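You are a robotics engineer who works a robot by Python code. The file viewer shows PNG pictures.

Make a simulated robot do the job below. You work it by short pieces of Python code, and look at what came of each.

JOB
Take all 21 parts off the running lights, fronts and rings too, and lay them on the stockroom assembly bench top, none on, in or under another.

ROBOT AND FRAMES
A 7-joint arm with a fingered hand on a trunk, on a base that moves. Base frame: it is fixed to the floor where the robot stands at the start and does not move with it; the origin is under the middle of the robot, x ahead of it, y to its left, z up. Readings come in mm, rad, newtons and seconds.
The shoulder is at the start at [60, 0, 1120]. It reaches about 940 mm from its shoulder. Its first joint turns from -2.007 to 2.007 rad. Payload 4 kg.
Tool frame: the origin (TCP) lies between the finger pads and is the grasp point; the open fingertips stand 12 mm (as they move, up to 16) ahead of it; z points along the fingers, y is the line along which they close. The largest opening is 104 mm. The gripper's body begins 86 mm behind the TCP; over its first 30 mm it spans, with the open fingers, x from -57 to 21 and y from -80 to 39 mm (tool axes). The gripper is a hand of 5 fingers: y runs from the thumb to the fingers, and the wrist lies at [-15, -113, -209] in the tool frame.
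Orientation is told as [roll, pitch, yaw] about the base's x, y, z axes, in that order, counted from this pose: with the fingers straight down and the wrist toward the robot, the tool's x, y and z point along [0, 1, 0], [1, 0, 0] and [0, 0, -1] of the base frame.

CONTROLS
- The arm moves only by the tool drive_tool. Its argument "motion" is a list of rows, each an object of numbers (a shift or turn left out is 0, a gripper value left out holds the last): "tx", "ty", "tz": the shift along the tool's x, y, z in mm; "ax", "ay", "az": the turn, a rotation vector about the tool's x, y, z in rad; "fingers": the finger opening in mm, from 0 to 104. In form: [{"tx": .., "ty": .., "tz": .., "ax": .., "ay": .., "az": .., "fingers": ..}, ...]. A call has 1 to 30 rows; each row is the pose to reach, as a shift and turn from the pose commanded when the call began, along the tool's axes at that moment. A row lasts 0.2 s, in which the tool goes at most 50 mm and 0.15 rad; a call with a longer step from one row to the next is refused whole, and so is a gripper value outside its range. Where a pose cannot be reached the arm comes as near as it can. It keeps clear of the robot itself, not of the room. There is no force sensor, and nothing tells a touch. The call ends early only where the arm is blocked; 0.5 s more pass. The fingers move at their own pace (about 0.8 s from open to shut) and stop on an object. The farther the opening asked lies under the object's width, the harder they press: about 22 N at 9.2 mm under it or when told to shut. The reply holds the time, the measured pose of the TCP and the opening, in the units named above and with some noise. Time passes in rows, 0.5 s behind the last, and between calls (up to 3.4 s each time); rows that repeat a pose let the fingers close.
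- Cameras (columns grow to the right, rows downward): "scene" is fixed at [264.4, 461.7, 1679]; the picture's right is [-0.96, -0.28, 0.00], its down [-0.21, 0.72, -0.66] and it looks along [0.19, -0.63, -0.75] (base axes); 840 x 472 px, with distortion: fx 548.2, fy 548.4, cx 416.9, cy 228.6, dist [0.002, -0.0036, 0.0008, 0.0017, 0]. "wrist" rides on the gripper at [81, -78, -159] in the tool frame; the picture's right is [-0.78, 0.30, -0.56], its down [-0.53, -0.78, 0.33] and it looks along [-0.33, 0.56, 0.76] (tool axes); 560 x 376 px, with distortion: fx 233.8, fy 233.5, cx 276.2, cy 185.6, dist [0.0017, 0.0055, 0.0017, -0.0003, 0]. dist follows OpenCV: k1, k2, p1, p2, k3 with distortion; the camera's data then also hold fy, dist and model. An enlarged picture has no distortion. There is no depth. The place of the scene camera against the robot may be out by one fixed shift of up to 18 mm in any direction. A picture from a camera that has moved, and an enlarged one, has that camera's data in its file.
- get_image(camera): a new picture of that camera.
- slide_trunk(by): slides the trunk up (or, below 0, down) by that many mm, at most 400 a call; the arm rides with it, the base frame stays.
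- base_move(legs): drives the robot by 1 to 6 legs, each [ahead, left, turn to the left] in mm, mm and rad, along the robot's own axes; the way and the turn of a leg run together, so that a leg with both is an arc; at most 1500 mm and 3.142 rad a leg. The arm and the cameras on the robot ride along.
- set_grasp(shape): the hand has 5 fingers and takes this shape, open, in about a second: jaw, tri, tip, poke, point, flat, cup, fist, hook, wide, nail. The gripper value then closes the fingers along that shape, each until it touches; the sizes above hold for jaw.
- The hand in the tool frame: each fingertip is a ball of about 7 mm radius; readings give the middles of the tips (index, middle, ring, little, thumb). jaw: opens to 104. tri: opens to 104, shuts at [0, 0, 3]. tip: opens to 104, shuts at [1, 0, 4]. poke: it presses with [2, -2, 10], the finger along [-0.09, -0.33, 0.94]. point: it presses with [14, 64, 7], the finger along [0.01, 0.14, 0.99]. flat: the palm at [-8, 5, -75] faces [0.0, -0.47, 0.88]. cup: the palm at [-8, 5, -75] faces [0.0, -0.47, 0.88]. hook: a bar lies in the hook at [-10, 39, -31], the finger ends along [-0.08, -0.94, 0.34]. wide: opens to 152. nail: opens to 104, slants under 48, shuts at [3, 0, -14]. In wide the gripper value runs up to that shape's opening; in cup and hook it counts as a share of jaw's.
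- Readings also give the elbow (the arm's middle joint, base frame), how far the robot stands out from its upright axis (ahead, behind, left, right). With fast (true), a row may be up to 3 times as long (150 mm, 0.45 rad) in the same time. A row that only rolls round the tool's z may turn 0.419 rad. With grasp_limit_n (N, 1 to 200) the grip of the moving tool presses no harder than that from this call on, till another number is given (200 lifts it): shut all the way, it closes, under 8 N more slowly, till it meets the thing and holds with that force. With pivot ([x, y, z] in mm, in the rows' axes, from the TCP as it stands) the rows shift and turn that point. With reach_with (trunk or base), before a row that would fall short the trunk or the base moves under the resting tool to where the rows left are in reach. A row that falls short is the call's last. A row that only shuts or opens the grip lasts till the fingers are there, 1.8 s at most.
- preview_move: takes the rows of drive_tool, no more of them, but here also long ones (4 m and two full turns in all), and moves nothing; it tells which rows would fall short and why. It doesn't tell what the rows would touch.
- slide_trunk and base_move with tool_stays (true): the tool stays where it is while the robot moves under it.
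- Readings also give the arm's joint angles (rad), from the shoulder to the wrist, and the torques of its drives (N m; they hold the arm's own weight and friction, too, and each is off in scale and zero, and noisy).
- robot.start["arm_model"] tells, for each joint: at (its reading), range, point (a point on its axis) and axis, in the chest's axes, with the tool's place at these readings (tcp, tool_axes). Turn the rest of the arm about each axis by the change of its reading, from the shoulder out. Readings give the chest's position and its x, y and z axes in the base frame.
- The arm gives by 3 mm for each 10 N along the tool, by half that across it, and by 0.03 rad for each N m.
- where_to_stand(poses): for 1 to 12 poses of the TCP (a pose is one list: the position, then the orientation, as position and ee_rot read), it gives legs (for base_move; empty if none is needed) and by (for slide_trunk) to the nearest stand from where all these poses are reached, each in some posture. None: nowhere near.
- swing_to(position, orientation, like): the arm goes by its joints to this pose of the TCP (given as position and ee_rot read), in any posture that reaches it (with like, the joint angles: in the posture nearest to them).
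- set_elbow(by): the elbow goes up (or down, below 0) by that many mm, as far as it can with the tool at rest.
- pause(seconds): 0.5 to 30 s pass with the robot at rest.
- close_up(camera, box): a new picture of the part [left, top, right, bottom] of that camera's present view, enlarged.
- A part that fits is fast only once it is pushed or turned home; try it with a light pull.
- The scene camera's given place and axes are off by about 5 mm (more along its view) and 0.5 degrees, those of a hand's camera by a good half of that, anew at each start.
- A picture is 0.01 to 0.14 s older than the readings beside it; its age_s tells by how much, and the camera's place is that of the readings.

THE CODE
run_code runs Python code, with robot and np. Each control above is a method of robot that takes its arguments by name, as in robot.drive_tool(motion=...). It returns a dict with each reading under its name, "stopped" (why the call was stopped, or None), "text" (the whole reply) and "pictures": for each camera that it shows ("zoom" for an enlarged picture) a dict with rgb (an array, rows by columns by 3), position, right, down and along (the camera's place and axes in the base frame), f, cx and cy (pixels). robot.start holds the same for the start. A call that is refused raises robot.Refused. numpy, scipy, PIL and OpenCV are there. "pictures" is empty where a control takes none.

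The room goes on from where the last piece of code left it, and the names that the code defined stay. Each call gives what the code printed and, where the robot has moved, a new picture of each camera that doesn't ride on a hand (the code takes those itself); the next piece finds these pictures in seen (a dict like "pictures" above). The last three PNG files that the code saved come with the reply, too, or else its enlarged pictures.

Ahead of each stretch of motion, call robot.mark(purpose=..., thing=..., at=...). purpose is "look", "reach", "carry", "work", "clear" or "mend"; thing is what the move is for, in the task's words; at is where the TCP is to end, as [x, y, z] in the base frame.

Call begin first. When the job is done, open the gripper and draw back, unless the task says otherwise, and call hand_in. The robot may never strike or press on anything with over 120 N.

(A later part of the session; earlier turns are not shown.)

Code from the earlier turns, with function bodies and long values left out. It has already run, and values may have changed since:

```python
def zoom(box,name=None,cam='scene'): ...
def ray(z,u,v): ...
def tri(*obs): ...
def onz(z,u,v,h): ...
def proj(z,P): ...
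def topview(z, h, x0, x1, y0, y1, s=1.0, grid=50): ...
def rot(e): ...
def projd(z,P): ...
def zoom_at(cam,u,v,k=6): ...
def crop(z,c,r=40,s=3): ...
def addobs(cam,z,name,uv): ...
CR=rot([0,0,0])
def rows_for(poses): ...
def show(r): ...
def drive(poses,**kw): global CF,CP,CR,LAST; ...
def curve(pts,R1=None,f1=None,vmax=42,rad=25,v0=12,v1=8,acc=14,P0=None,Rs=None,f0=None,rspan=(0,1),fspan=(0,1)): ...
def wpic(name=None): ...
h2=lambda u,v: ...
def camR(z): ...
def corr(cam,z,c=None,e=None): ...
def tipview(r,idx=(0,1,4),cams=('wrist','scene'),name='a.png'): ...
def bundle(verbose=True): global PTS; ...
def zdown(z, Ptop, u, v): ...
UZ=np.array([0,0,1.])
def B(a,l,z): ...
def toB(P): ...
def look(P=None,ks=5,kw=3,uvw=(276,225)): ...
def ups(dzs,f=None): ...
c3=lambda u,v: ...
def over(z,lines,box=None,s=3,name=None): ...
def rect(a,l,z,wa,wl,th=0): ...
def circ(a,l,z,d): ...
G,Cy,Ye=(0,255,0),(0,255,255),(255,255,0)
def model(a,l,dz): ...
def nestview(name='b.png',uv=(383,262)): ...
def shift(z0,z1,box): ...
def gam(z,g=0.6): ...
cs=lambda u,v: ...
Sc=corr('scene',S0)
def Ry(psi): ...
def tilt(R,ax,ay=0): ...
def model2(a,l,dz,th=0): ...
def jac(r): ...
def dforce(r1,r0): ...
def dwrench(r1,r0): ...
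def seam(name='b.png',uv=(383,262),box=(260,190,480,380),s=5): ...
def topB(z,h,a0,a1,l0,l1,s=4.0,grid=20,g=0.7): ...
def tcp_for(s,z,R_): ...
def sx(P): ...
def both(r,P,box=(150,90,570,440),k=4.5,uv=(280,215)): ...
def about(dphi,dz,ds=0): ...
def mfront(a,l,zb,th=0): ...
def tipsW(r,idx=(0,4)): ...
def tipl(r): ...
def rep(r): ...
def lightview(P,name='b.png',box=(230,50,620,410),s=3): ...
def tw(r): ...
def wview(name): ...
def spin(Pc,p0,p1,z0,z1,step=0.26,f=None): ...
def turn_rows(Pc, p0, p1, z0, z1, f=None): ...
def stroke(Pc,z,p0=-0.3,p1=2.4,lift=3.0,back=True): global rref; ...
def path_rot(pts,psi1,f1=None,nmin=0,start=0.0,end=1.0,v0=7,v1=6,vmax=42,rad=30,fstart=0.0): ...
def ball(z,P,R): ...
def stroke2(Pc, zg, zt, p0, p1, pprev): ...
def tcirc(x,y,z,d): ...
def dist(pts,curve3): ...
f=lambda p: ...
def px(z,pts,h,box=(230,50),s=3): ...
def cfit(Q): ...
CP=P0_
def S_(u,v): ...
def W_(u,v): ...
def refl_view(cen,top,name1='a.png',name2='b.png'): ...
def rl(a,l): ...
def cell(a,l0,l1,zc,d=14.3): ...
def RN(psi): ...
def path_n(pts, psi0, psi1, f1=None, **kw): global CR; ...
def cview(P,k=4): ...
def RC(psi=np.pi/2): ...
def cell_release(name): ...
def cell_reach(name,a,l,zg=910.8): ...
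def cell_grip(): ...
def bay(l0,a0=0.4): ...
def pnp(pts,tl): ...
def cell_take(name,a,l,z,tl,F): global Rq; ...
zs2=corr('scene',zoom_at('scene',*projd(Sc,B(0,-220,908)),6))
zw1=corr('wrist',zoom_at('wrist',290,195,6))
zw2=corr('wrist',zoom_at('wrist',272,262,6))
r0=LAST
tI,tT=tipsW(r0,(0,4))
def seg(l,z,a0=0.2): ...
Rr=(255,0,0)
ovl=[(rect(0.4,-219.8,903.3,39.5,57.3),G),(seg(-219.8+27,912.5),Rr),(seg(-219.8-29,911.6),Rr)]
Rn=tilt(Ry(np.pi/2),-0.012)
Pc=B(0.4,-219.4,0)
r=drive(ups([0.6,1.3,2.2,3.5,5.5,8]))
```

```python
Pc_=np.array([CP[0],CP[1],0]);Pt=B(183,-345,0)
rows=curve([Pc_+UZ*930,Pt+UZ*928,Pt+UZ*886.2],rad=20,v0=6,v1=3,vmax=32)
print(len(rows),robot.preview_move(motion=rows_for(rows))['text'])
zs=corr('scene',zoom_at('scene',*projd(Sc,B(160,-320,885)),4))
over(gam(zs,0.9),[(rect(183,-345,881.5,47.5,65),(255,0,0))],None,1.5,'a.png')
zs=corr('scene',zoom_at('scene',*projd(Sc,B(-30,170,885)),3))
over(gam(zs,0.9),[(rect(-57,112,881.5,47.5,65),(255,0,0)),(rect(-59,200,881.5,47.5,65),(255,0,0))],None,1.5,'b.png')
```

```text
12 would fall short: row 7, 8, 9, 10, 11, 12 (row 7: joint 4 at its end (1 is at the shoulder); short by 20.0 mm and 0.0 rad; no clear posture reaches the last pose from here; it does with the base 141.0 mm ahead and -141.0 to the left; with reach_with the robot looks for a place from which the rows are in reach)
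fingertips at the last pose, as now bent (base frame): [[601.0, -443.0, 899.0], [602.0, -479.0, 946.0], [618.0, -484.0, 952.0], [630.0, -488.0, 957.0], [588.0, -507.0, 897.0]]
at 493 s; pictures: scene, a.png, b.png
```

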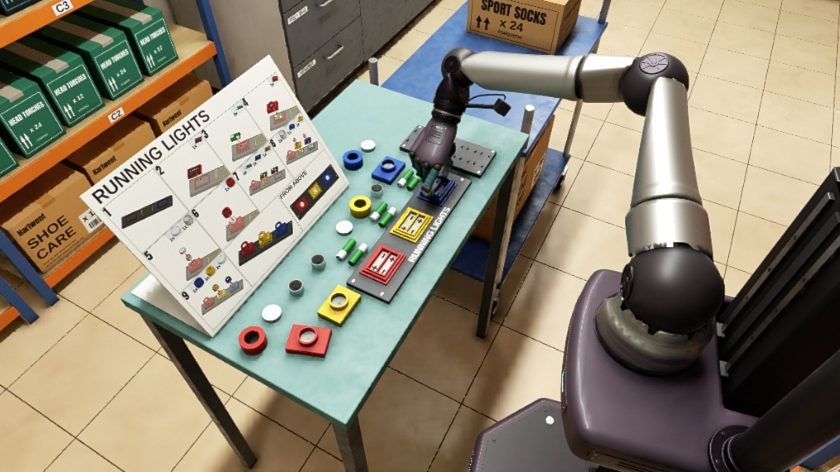

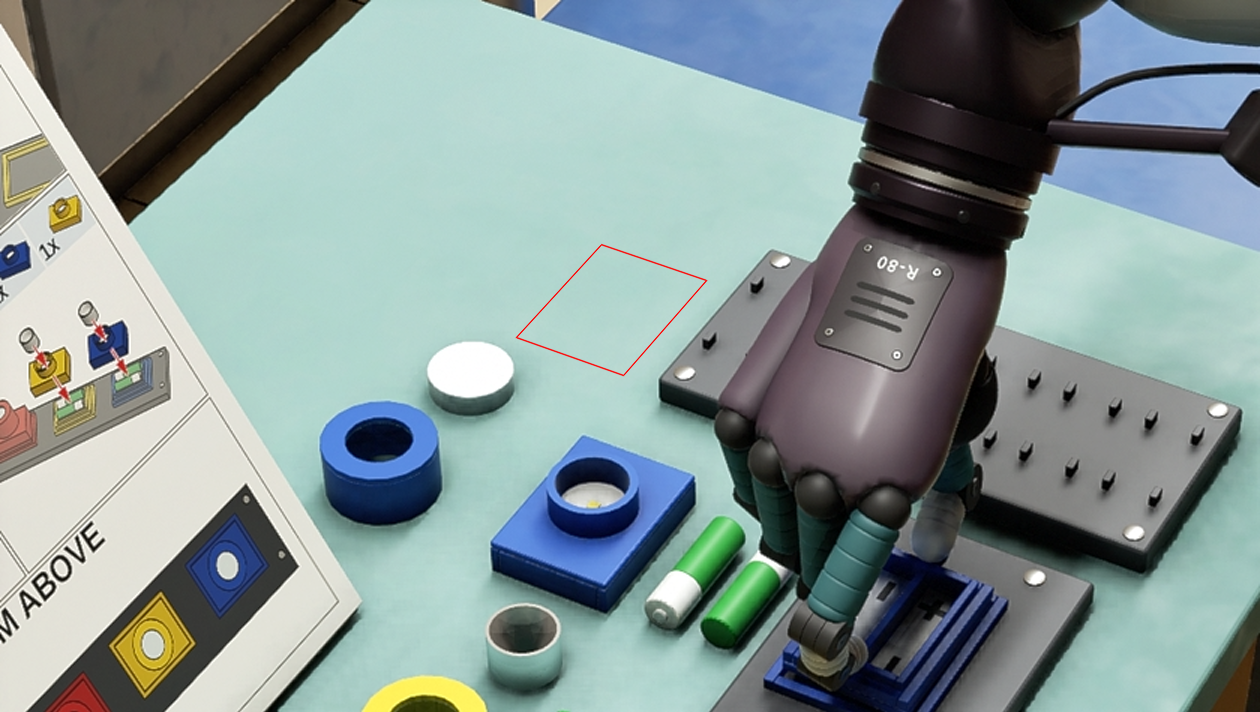

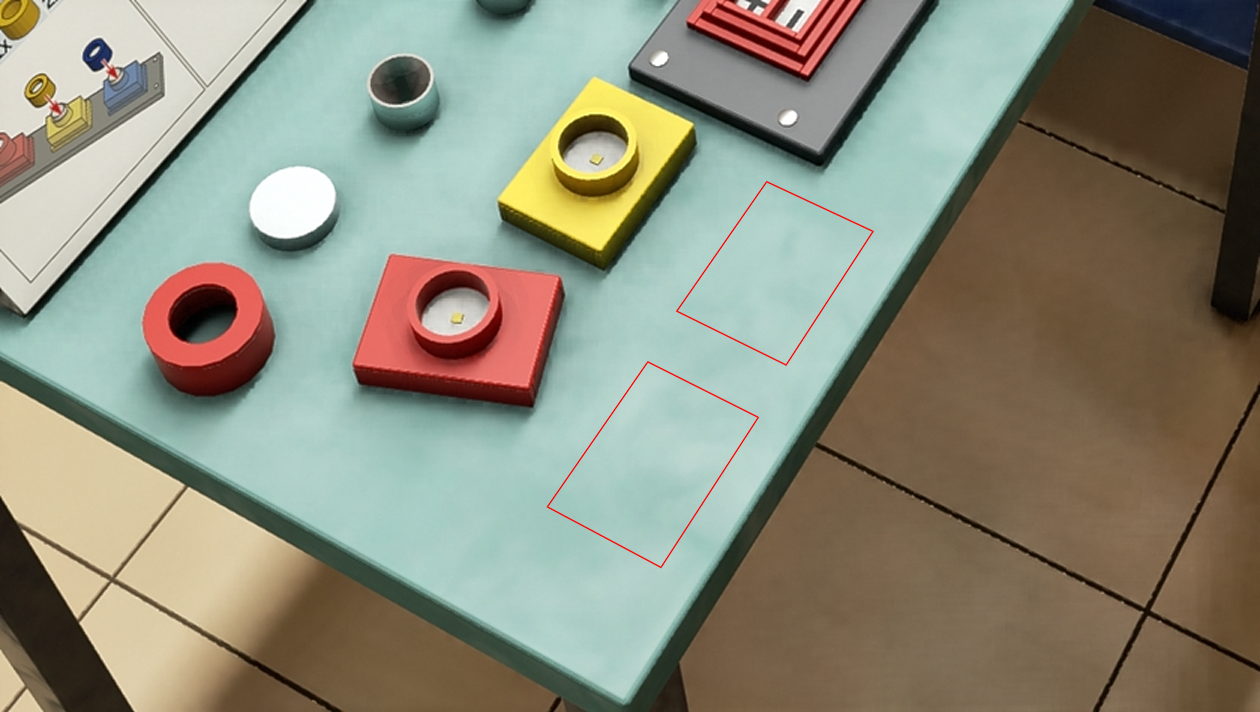

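```python
for psi in (1.0,0.7,0.4,0.0):
    for Pt in (B(190,-348,0),):
        R1=tilt(Ry(psi),-0.012)
        rows=curve([Pc_+UZ*930,Pt+UZ*928,Pt+UZ*886.2],R1,rad=20,v0=6,v1=3,vmax=32,rspan=(0.08,0.85))
        print(psi,len(rows),robot.preview_move(motion=rows_for(rows))['text'].split('\n')[0])
print(LAST['joint angles'],LAST['elbow'])
```

```text
1.0 12 would fall short: row 8, 9, 10, 11, 12 (row 8: joint 4 at its end (1 is at the shoulder); short by 8.0 mm and 0.017 rad; no clear posture reaches the last pose from here; it does with the base 71.0 mm ahead and -71.0 to the left; it does with the tool turned by [-0.367, -0.367, 0.0] rad about the base axes; with reach_with the robot looks for a place from which the rows are in reach)
0.7 12 would fall short: row 10, 11, 12 (row 10: joint 4 at its end (1 is at the shoulder); short by 6.0 mm and 0.0 rad; no clear posture reaches the last pose from here; it does with the base 100.0 mm ahead and 0.0 to the left; it does with the tool turned by [-0.157, -0.506, 0.0] rad about the base axes; with reach_with the robot looks for a place from which the rows are in reach)
0.4 14 every row is in reach
0.0 17 every row is in reach
[1.442, 1.363, 1.243, 1.246, -0.597, 1.424, -1.758] [101.5, -337.7, 1193.4]
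at 493 s; pictures: scene
```

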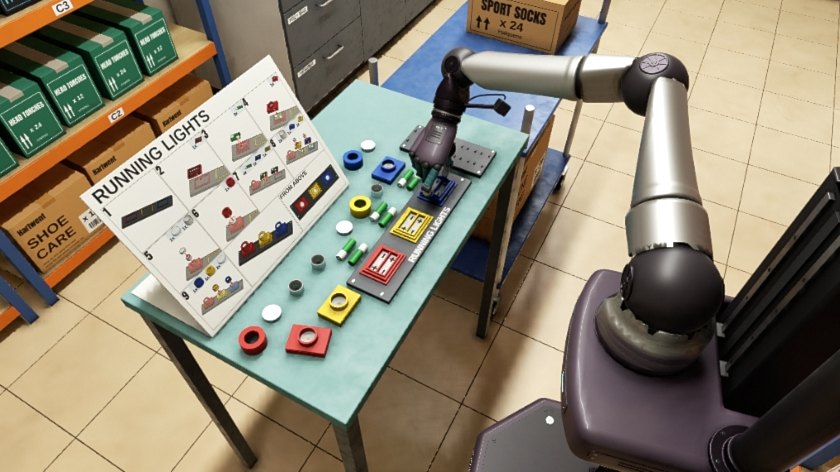

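```python
Pt=B(190,-343,0);R1=tilt(Ry(0),-0.012)
robot.mark(purpose='carry',thing='blue light back',at=list(Pt+UZ*886.2))
rows=curve([Pc_+UZ*930,Pt+UZ*928,Pt+UZ*886.2],R1,rad=20,v0=6,v1=3,vmax=32,rspan=(0.08,0.85))
r=drive(rows,grasp_limit_n=7)
print(toB(r['position']).round(1),[toB(t).round(1) for t in tipsW(r,(0,4))],r['finger_gap'])
zs,zw=cview(Pt+UZ*892,3.3)
```

```text
t 496.6 pos [603.1, -473.0, 887.7] rot [-0.001, -0.008, -0.21] gap 52.0 stopped None | cmd [ 602.45 -473.61  886.2 ]
[ 190.5 -342.3  887.7] [array([ 221.8, -341.1,  900. ]), array([ 157.7, -342.3,  898.8])] 52.0
at 497 s; pictures: scene, a.png, b.png
```

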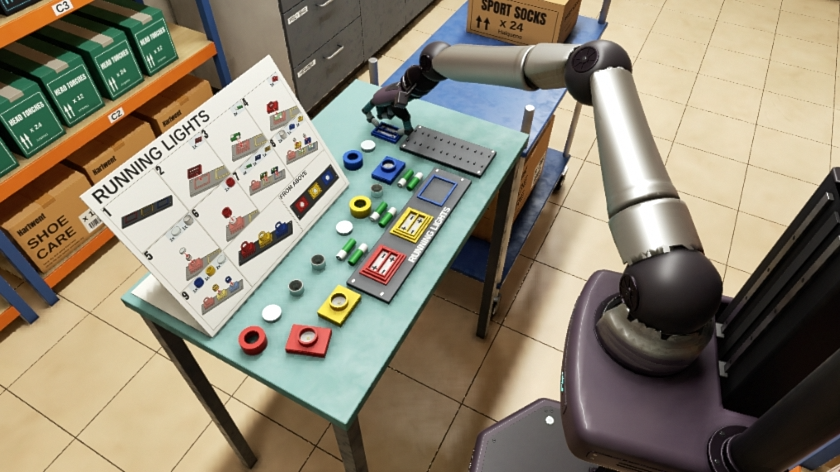

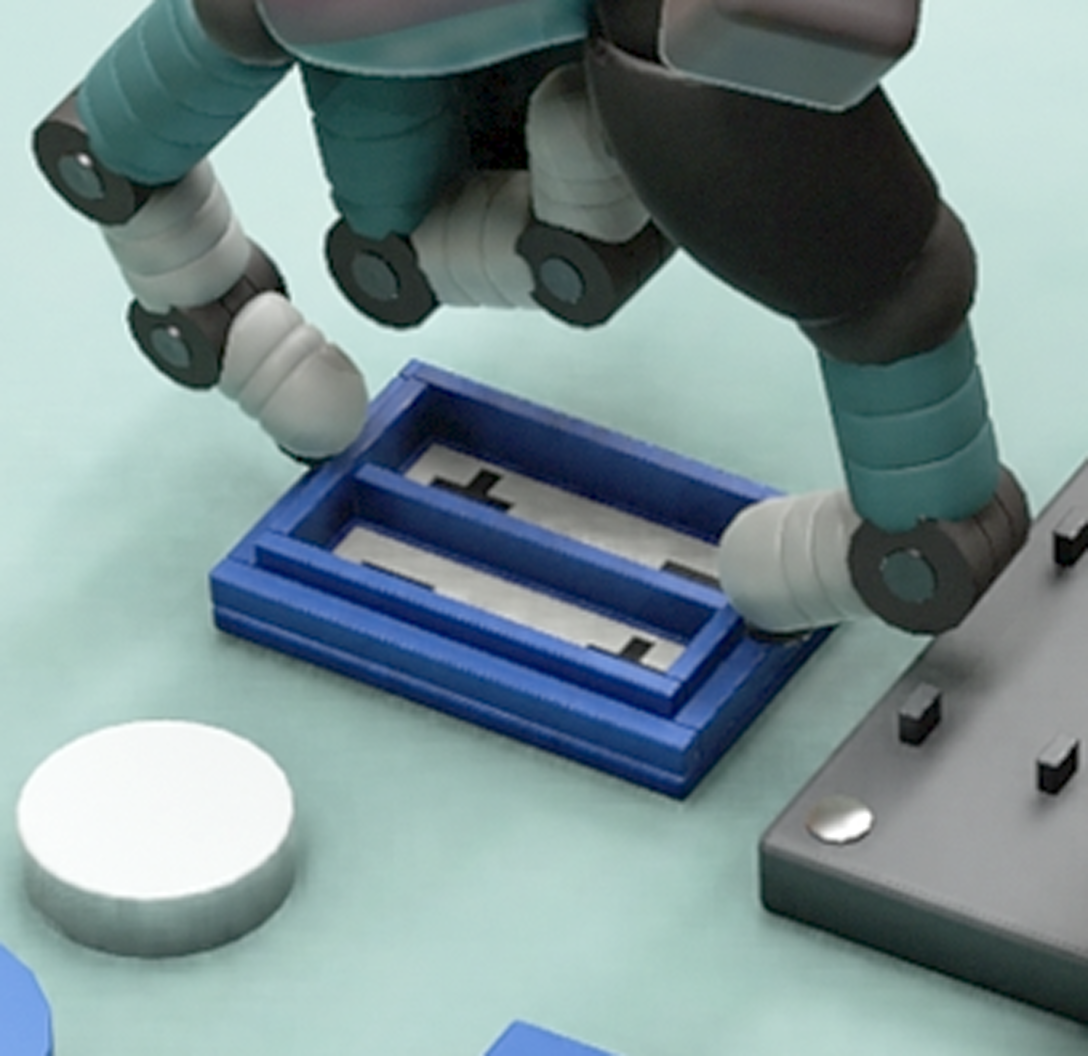

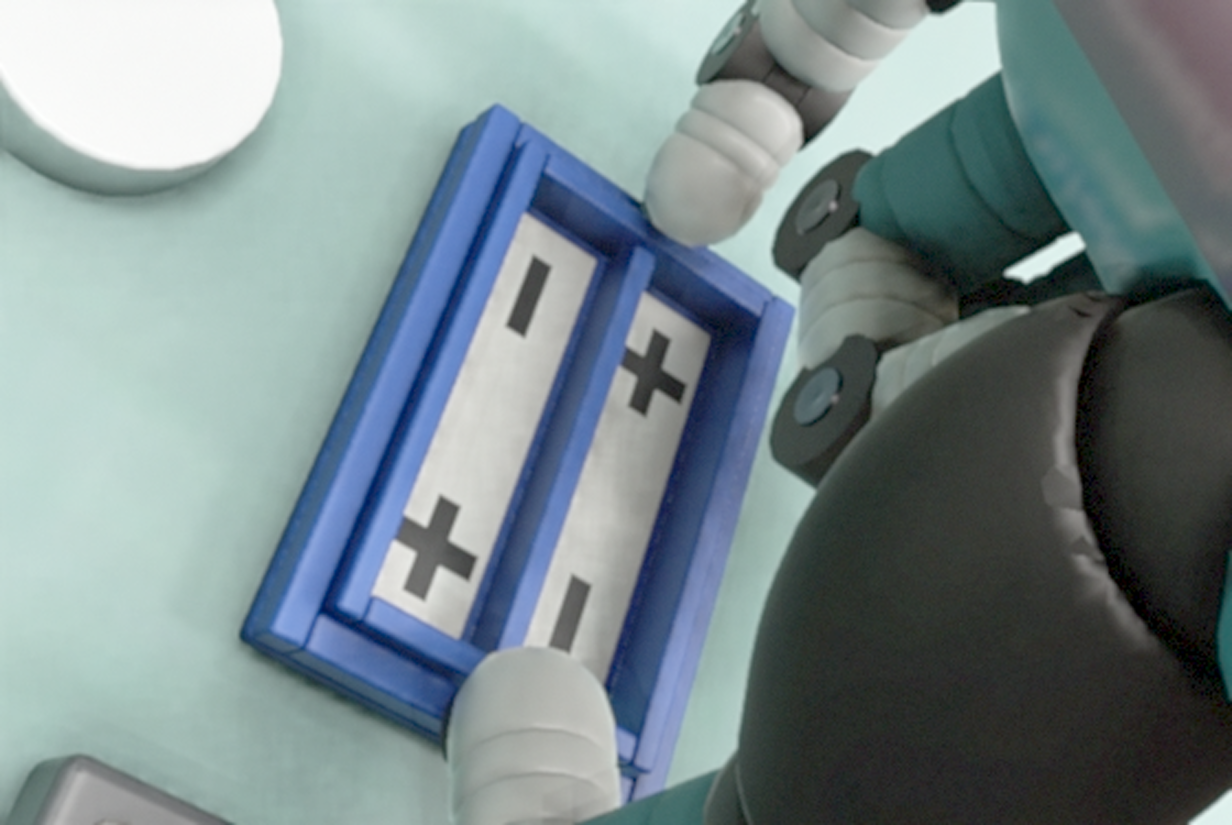

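```python
for nm,(a0,l0) in (('a.png',(0.0,-110.2)),('b.png',(0.4,0))):
    zs=corr('scene',zoom_at('scene',*projd(Sc,B(a0,l0,902)),6))
    over(gam(zs,0.9),[(rect(a0,l0,903.3,39.5,57.3),G if nm=='b.png' else (255,0,0)),(rect(a0,l0,896.3,57,75),(0,0,255))],(260,90,580,390),3.4,nm)
```

```text
at 497 s; pictures: a.png, b.png
```

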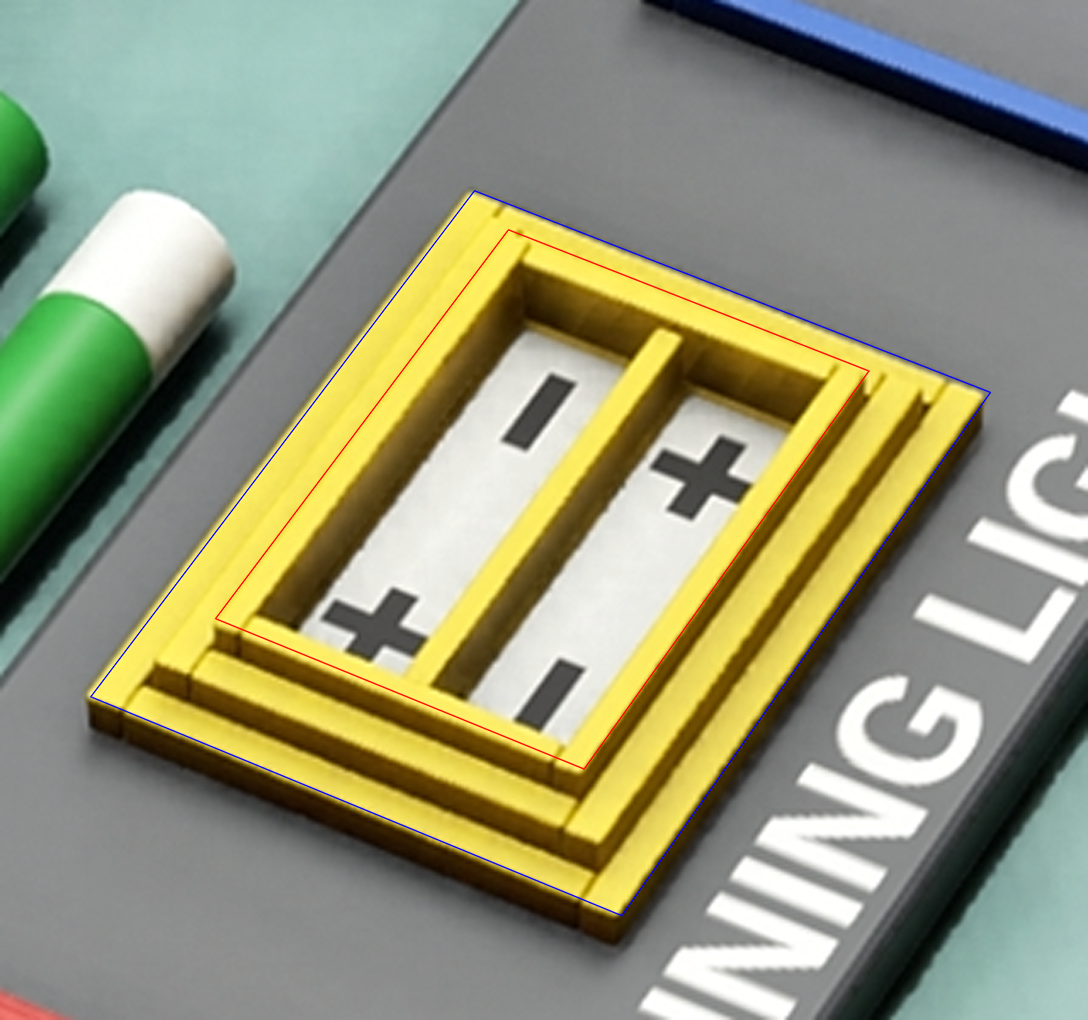

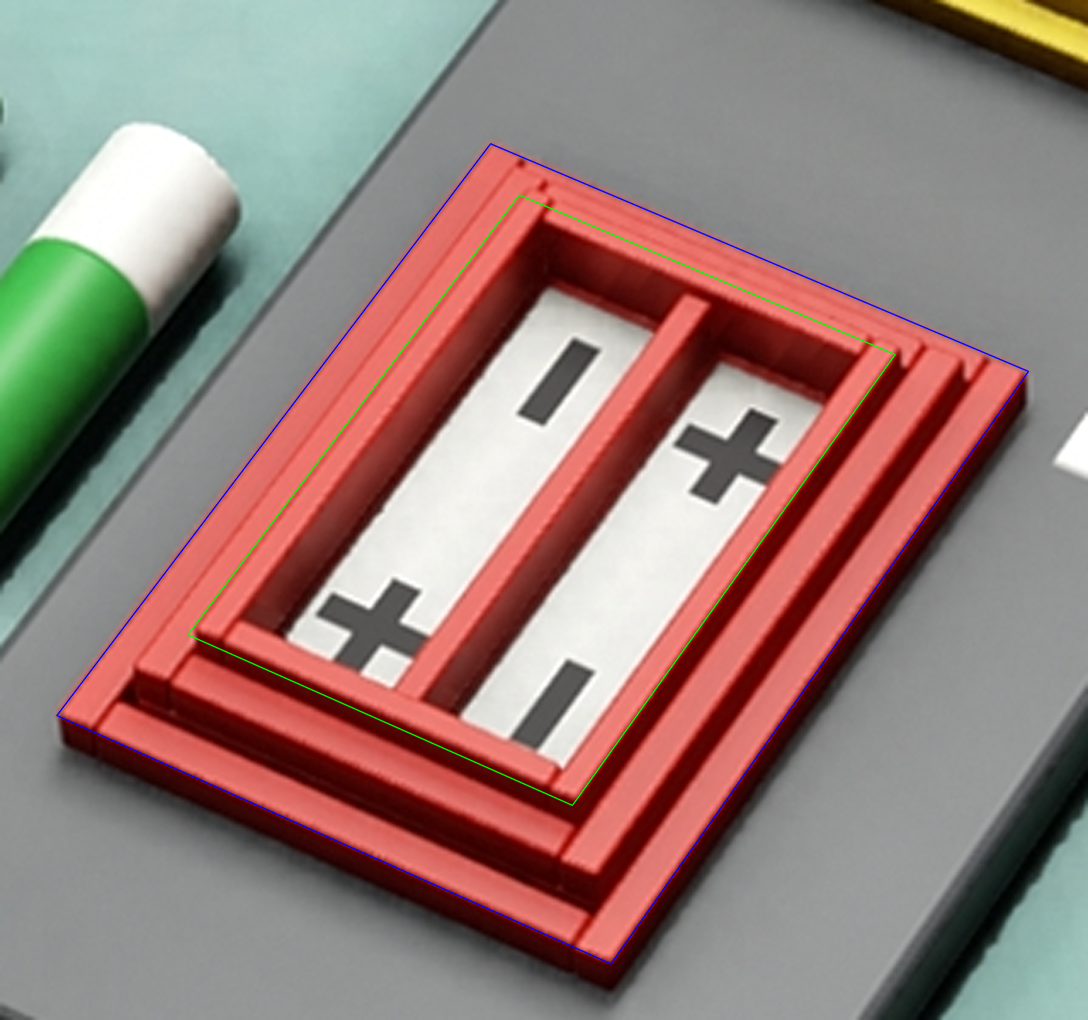

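```python
def back_release(name):
    robot.mark(purpose='clear',thing=name,at=list(CP+UZ*30))
    return drive([(CP+UZ*0.5,CR,57),(CP+UZ*1.5,CR,57)])
def back_take(name,a,l):
    Pc=B(a,l,0);z=895.5
    robot.mark(purpose='reach',thing=name,at=list(Pc+UZ*z))
    rows=curve([np.array([CP[0],CP[1],930.]),Pc+UZ*930,Pc+UZ*z],Rn,54,rad=20,v0=6,v1=3,rspan=(0.08,0.85),fspan=(0.2,1))
    rows=rows+[(Pc+UZ*z,Rn,54)]+[(Pc+UZ*z,Rn,0)]*3
    t=robot.preview_move(motion=rows_for(rows))['text'].split('\n')[0];print(len(rows),t)
    assert 'every row' in t
    r=drive(rows,grasp_limit_n=6)
    print(toB(r['position']).round(1),[toB(t).round(1) for t in tipsW(r,(0,4))],r['finger_gap']);return r
back_release('blue light back')
r=back_take('yellow light back',0.3,-109.3)
zs,zw=cview(B(0,-110,905),3.3)
```

```text
t 498.0 pos [603.5, -473.6, 890.7] rot [-0.003, -0.006, -0.21] gap 56.4 stopped None | cmd [ 602.45 -473.61  887.7 ]
21 every row is in reach
t 503.1 pos [463.9, -205.0, 897.6] rot [-0.003, -0.011, 1.358] gap 52.6 stopped None | cmd [ 465.26 -205.69  895.5 ]
[  -1.2 -108.9  897.6] [array([ -1.9, -77.4, 909.3]), array([  -1.2, -142.3,  907.9])] 52.6
at 503 s; pictures: scene, a.png, b.png
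```

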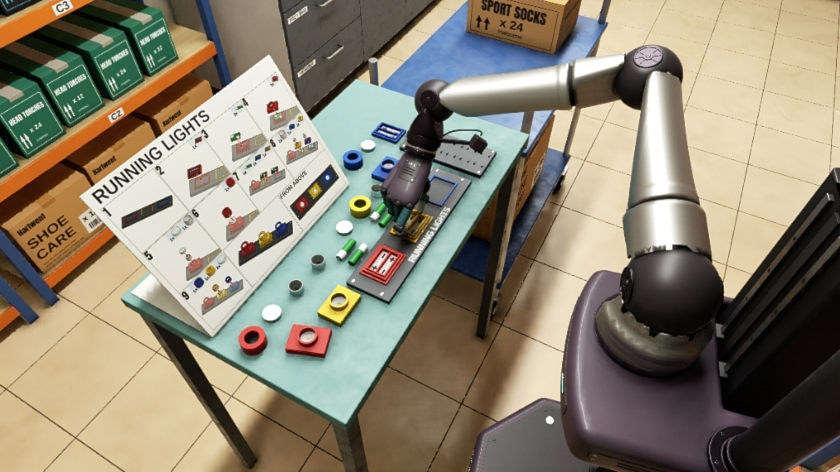

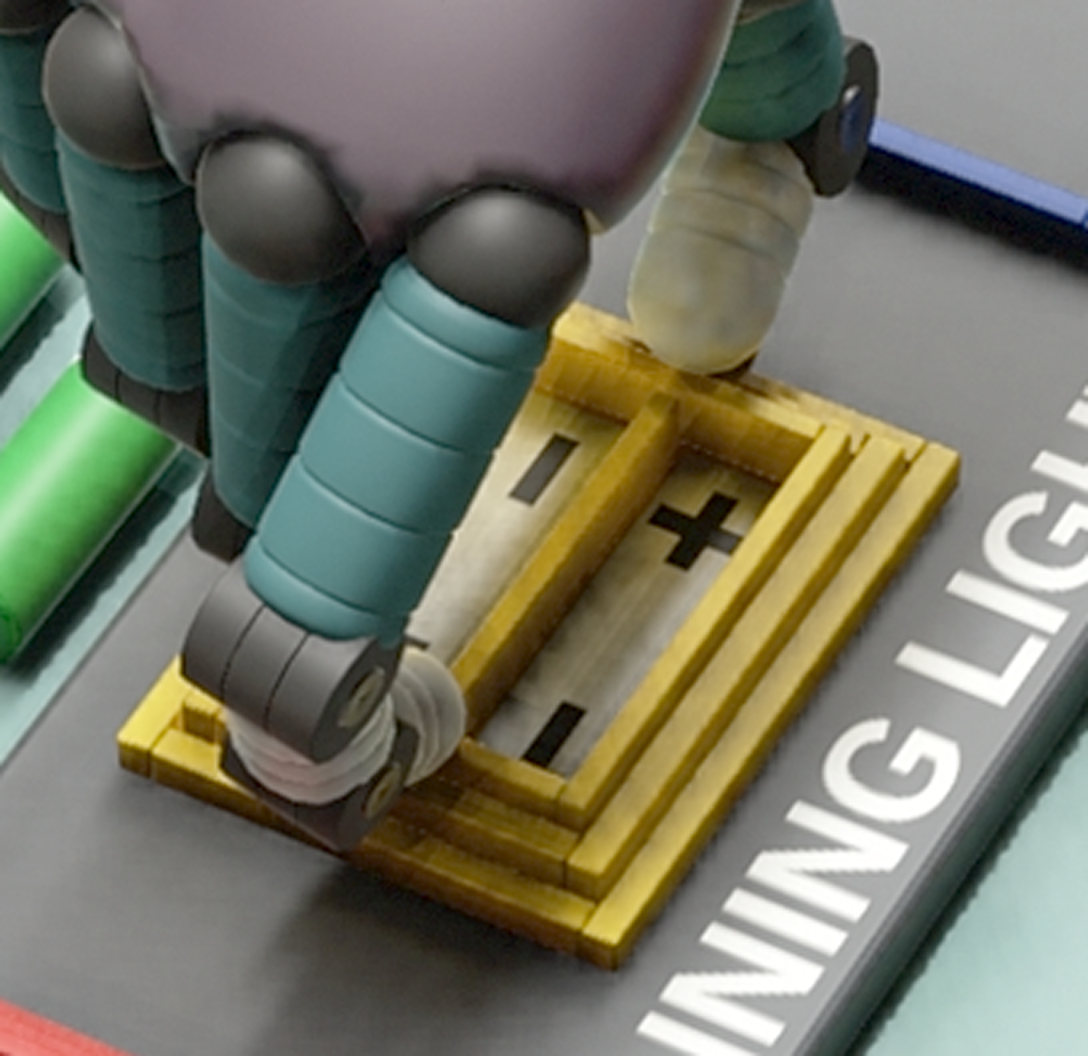

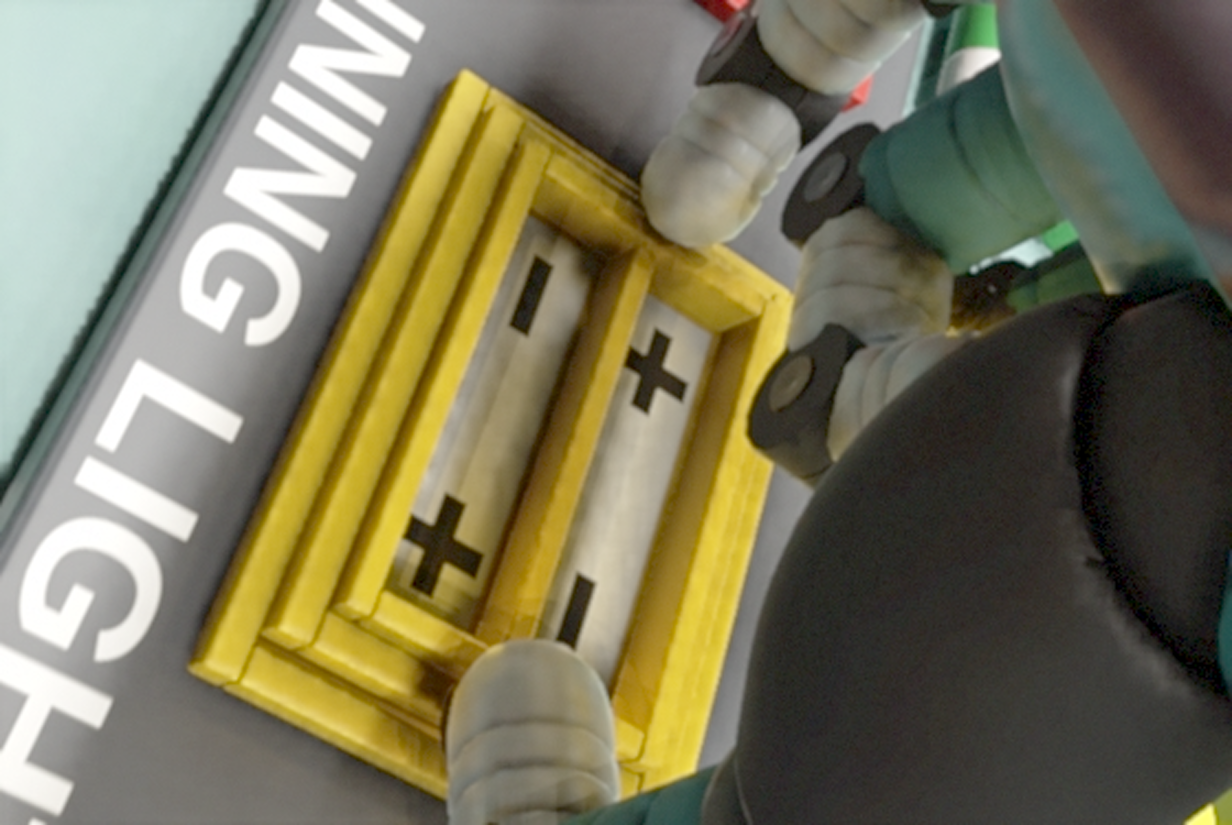

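```python
Pt=B(-55,212,0)
robot.mark(purpose='carry',thing='yellow light back',at=list(Pt+UZ*886.2))
r=drive(ups([0.6,1.3,2.2,3.5,5.5,8]))
print(toB(r['position']).round(1),[toB(t).round(1) for t in tipsW(r,(0,4))],r['finger_gap'])
zs,zw=cview(B(0,-110,905),3.3)
Pc_=np.array([CP[0],CP[1],0])
rows=curve([Pc_+UZ*926,Pt+UZ*924,Pt+UZ*886.2],rad=20,v0=6,v1=3,vmax=36)
print(len(rows),robot.preview_move(motion=rows_for(rows))['text'])
```

```text
t 504.8 pos [464.8, -206.5, 903.8] rot [-0.001, -0.013, 1.358] gap 52.6 stopped None | cmd [ 465.26 -205.69  903.5 ]
[   0.  -110.2  903.8] [array([ -0.8, -77.9, 914.8]), array([  -0. , -143.6,  914.1])] 52.6
14 every row is in reach
fingertips at the last pose, as now bent (base frame): [[483.0, 151.0, 898.0], [485.0, 116.0, 945.0], [501.0, 110.0, 952.0], [512.0, 106.0, 957.0], [471.0, 88.0, 897.0]]
at 505 s; pictures: scene, a.png, b.png
```

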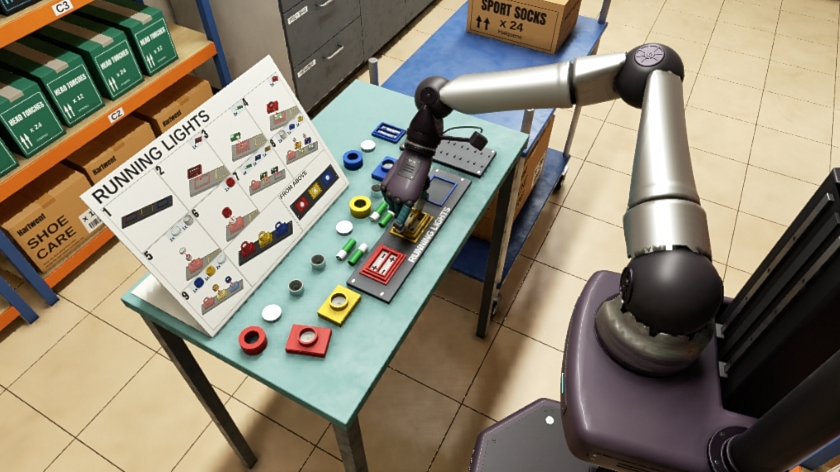

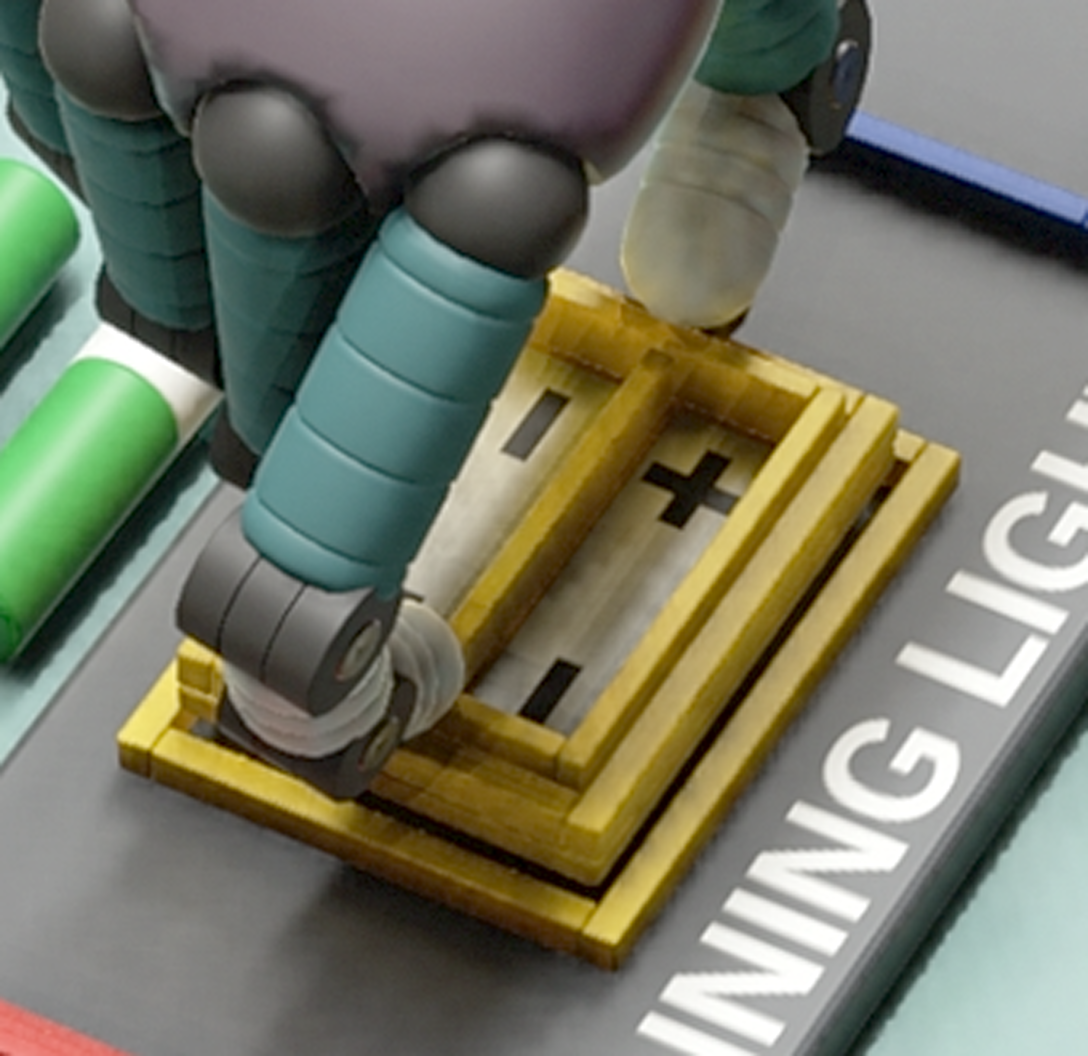

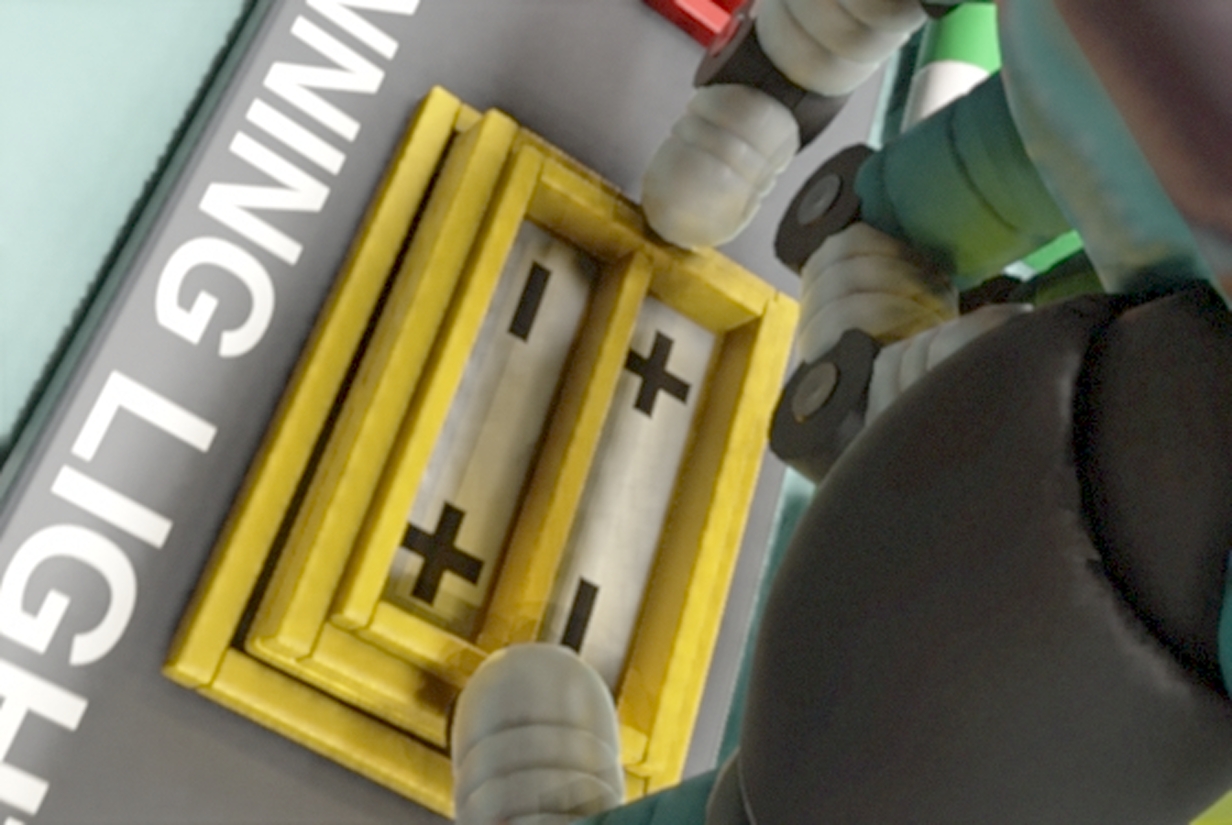

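```python
r=drive(rows,grasp_limit_n=7)
print(toB(r['position']).round(1),[toB(t).round(1) for t in tipsW(r,(0,4))],r['finger_gap'])
zs=corr('scene',zoom_at('scene',*projd(Sc,Pt+UZ*895),4));over(gam(zs,0.9),[],None,1.4,'a.png')
zw=corr('wrist',zoom_at('wrist',280,222,2.6));over(gam(zw,0.7),[],None,2,'b.png')
```

```text
t 507.9 pos [477.8, 121.1, 888.0] rot [-0.001, -0.011, 1.358] gap 52.6 stopped None | cmd [477.7  120.09 886.2 ]
[-55.1 213.  888. ] [array([-55.9, 245.3, 899. ]), array([-55. , 179.2, 899.2])] 52.6
at 508 s; pictures: scene, a.png, b.png
```

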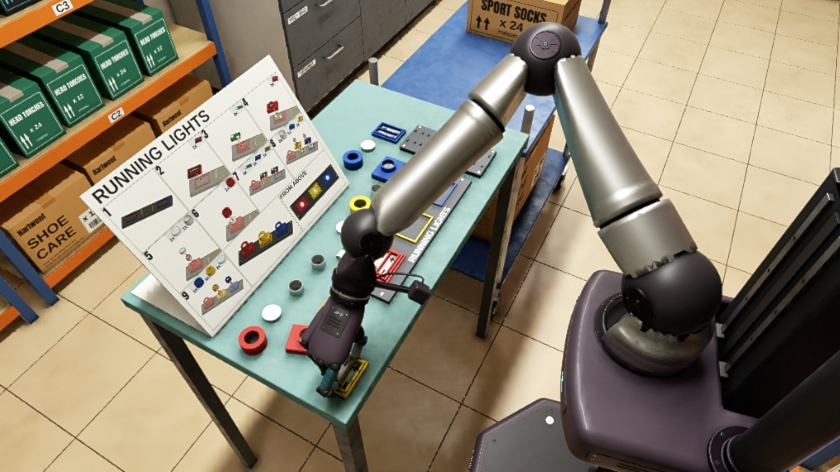

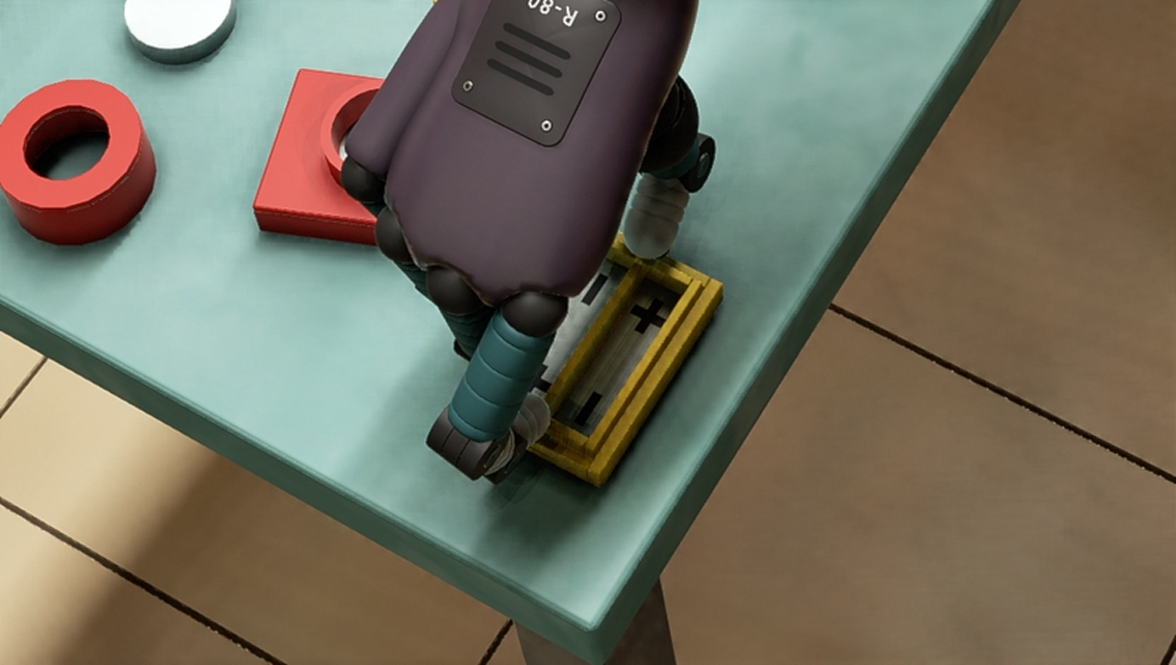

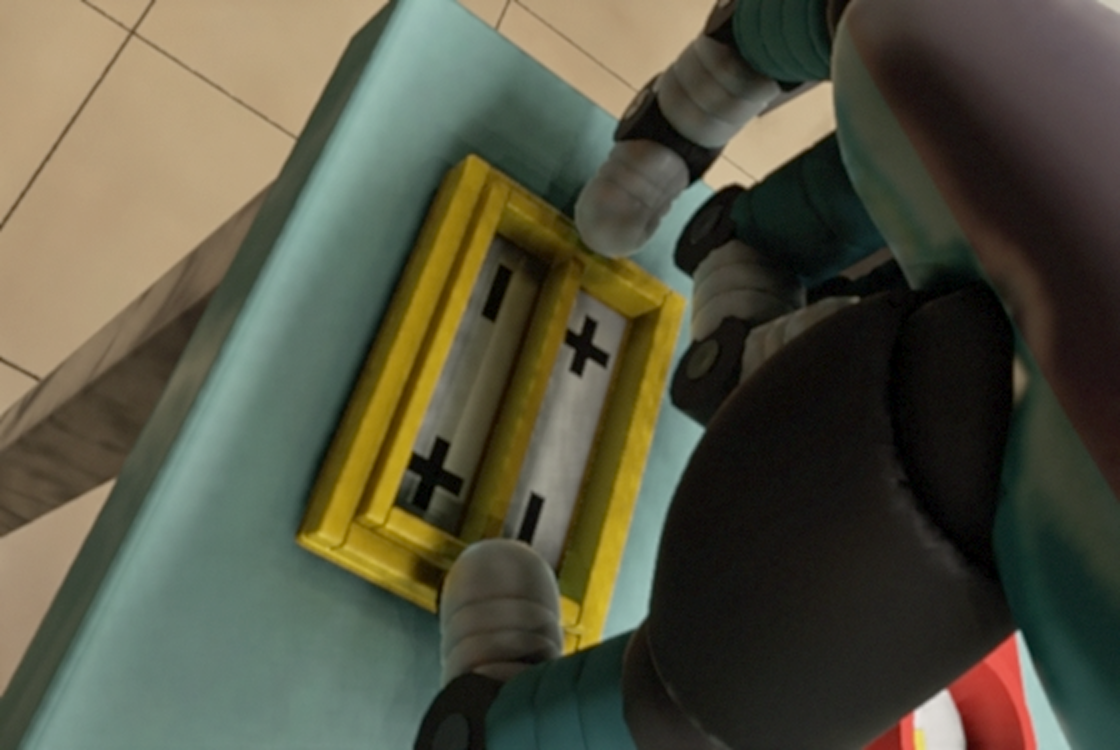

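```python
back_release('yellow light back')
r=back_take('red light back',0.5,0.1)
zs,zw=cview(B(0,0,905),3.3)
```

```text
t 509.3 pos [477.3, 121.8, 889.4] rot [-0.004, -0.008, 1.356] gap 57.1 stopped None | cmd [477.7  120.09 887.7 ]
15 every row is in reach
t 513.2 pos [488.5, -99.2, 896.7] rot [-0.003, -0.014, 1.358] gap 52.2 stopped None | cmd [488.11 -98.71 895.5 ]
[  1.   -0.3 896.7] [array([  0.3,  31. , 908.5]), array([  0.6, -33.6, 908.8])] 52.2
at 513 s; pictures: scene, a.png, b.png
```

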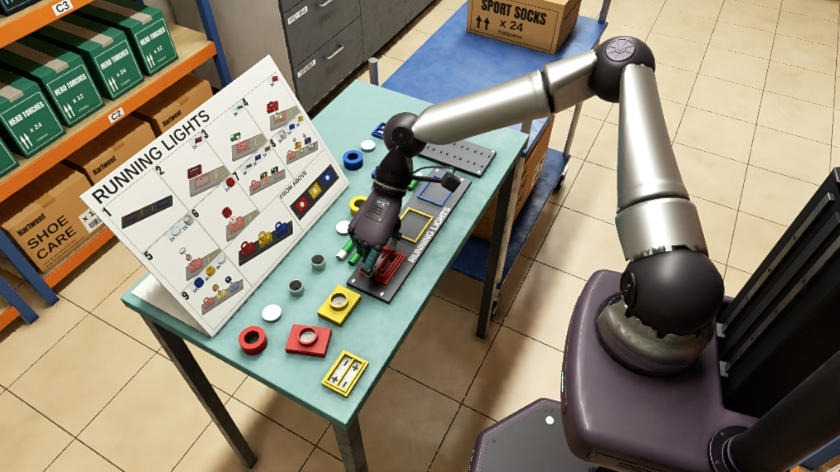

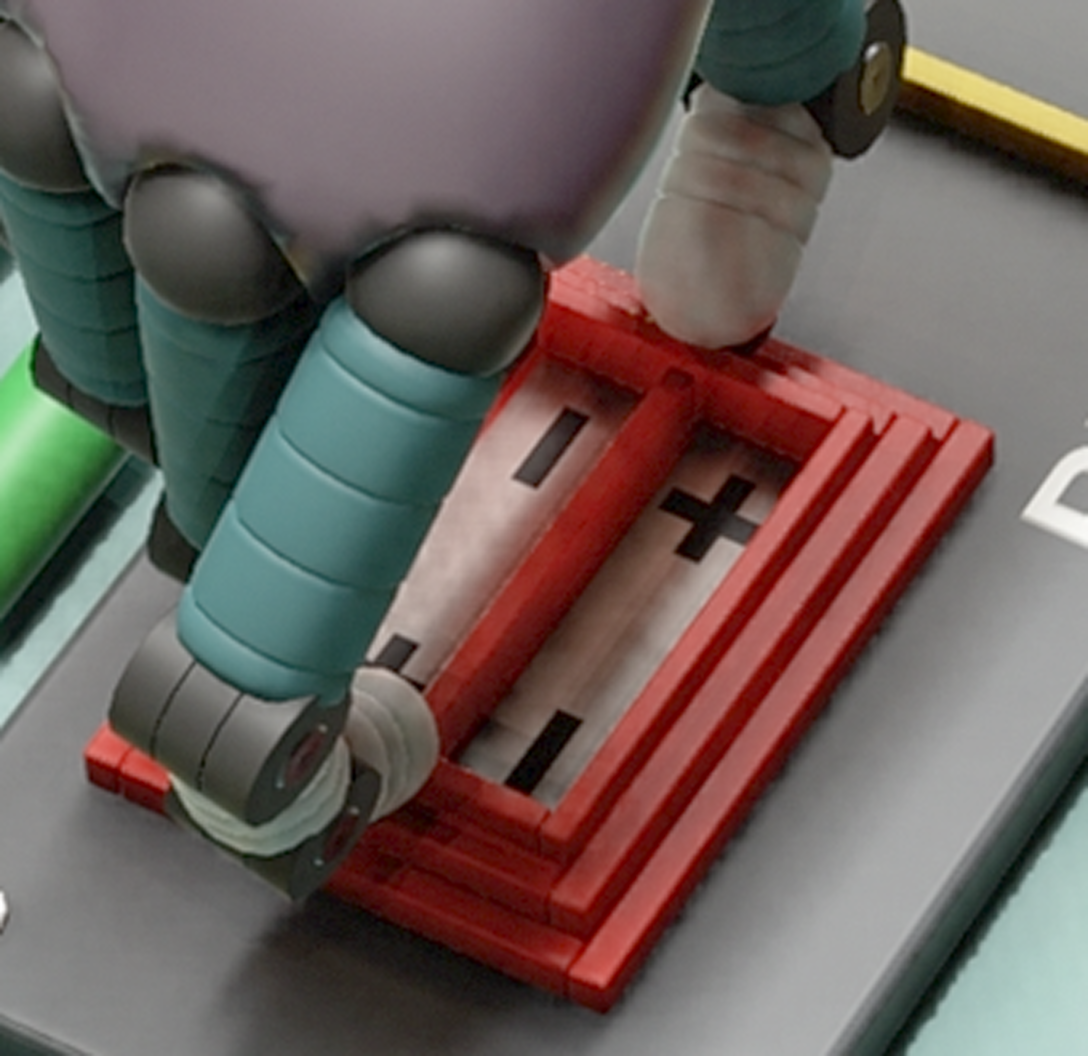

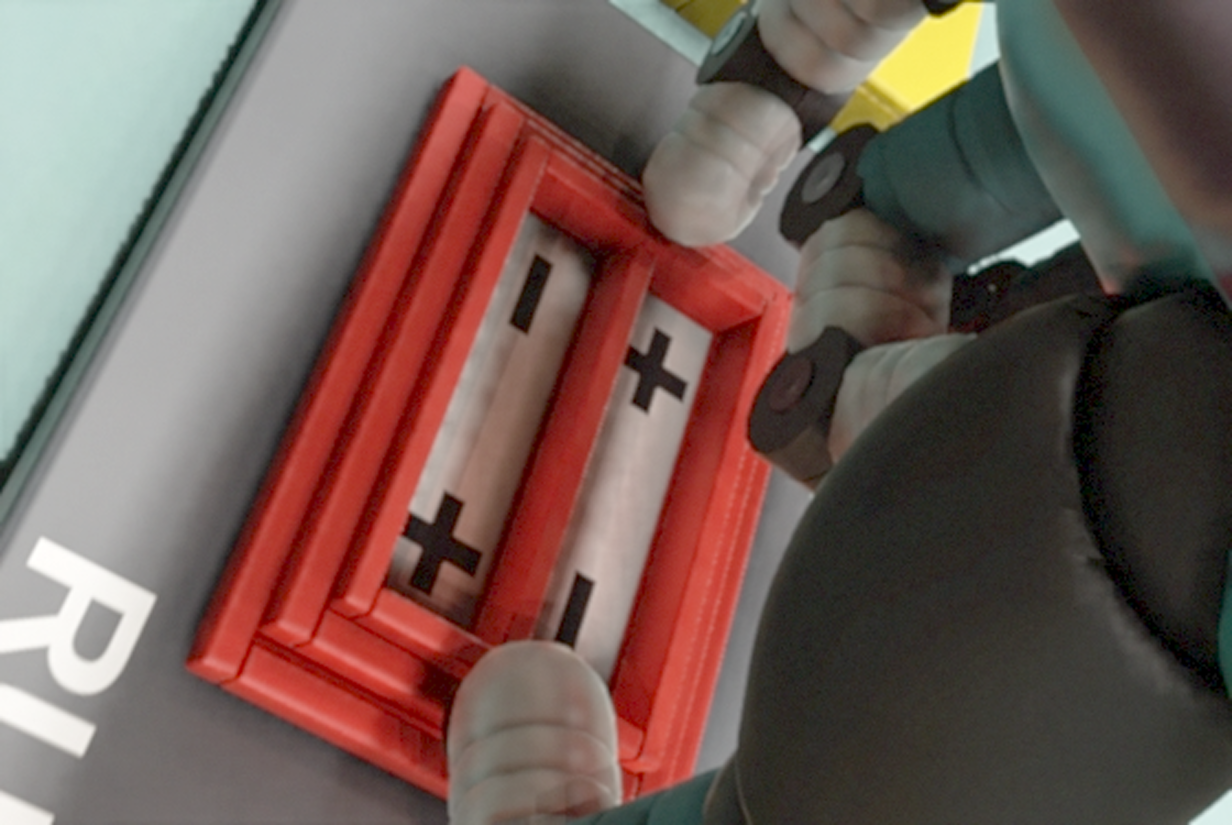

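```python
Pt=B(-54,117,0)
robot.mark(purpose='carry',thing='red light back',at=list(Pt+UZ*886.2))
r=drive(ups([0.6,1.3,2.2,3.5,5.5,8]))
print(toB(r['position']).round(1),[toB(t).round(1) for t in tipsW(r,(0,4))],r['finger_gap'])
zs,zw=cview(B(0,0,905),3.3)
Pc_=np.array([CP[0],CP[1],0])
rows=curve([Pc_+UZ*924,Pt+UZ*924,Pt+UZ*886.2],rad=16,v0=6,v1=3,vmax=30)
print(len(rows),robot.preview_move(motion=rows_for(rows))['text'])
print([toB(p[0]).round(0) for p in rows])
```

```text
t 515.0 pos [487.4, -98.2, 903.7] rot [-0.003, -0.014, 1.358] gap 52.4 stopped None | cmd [488.11 -98.71 903.5 ]
[ -0.3   0.4 903.7] [array([  0. ,  32.3, 915.1]), array([ -0.1, -32.8, 914.1])] 52.4
9 every row is in reach
fingertips at the last pose, as now bent (base frame): [[465.0, 58.0, 898.0], [467.0, 21.0, 945.0], [482.0, 16.0, 952.0], [494.0, 14.0, 957.0], [452.0, -5.0, 897.0]]
[array([  0.,   0., 913.]), array([ -4.,  10., 924.]), array([-15.,  33., 924.]), array([-26.,  57., 924.]), array([-38.,  82., 924.]), array([-49., 106., 924.]), array([-54., 117., 907.]), array([-54., 117., 893.]), array([-54., 117., 886.])]
at 515 s; pictures: scene, a.png, b.png
```

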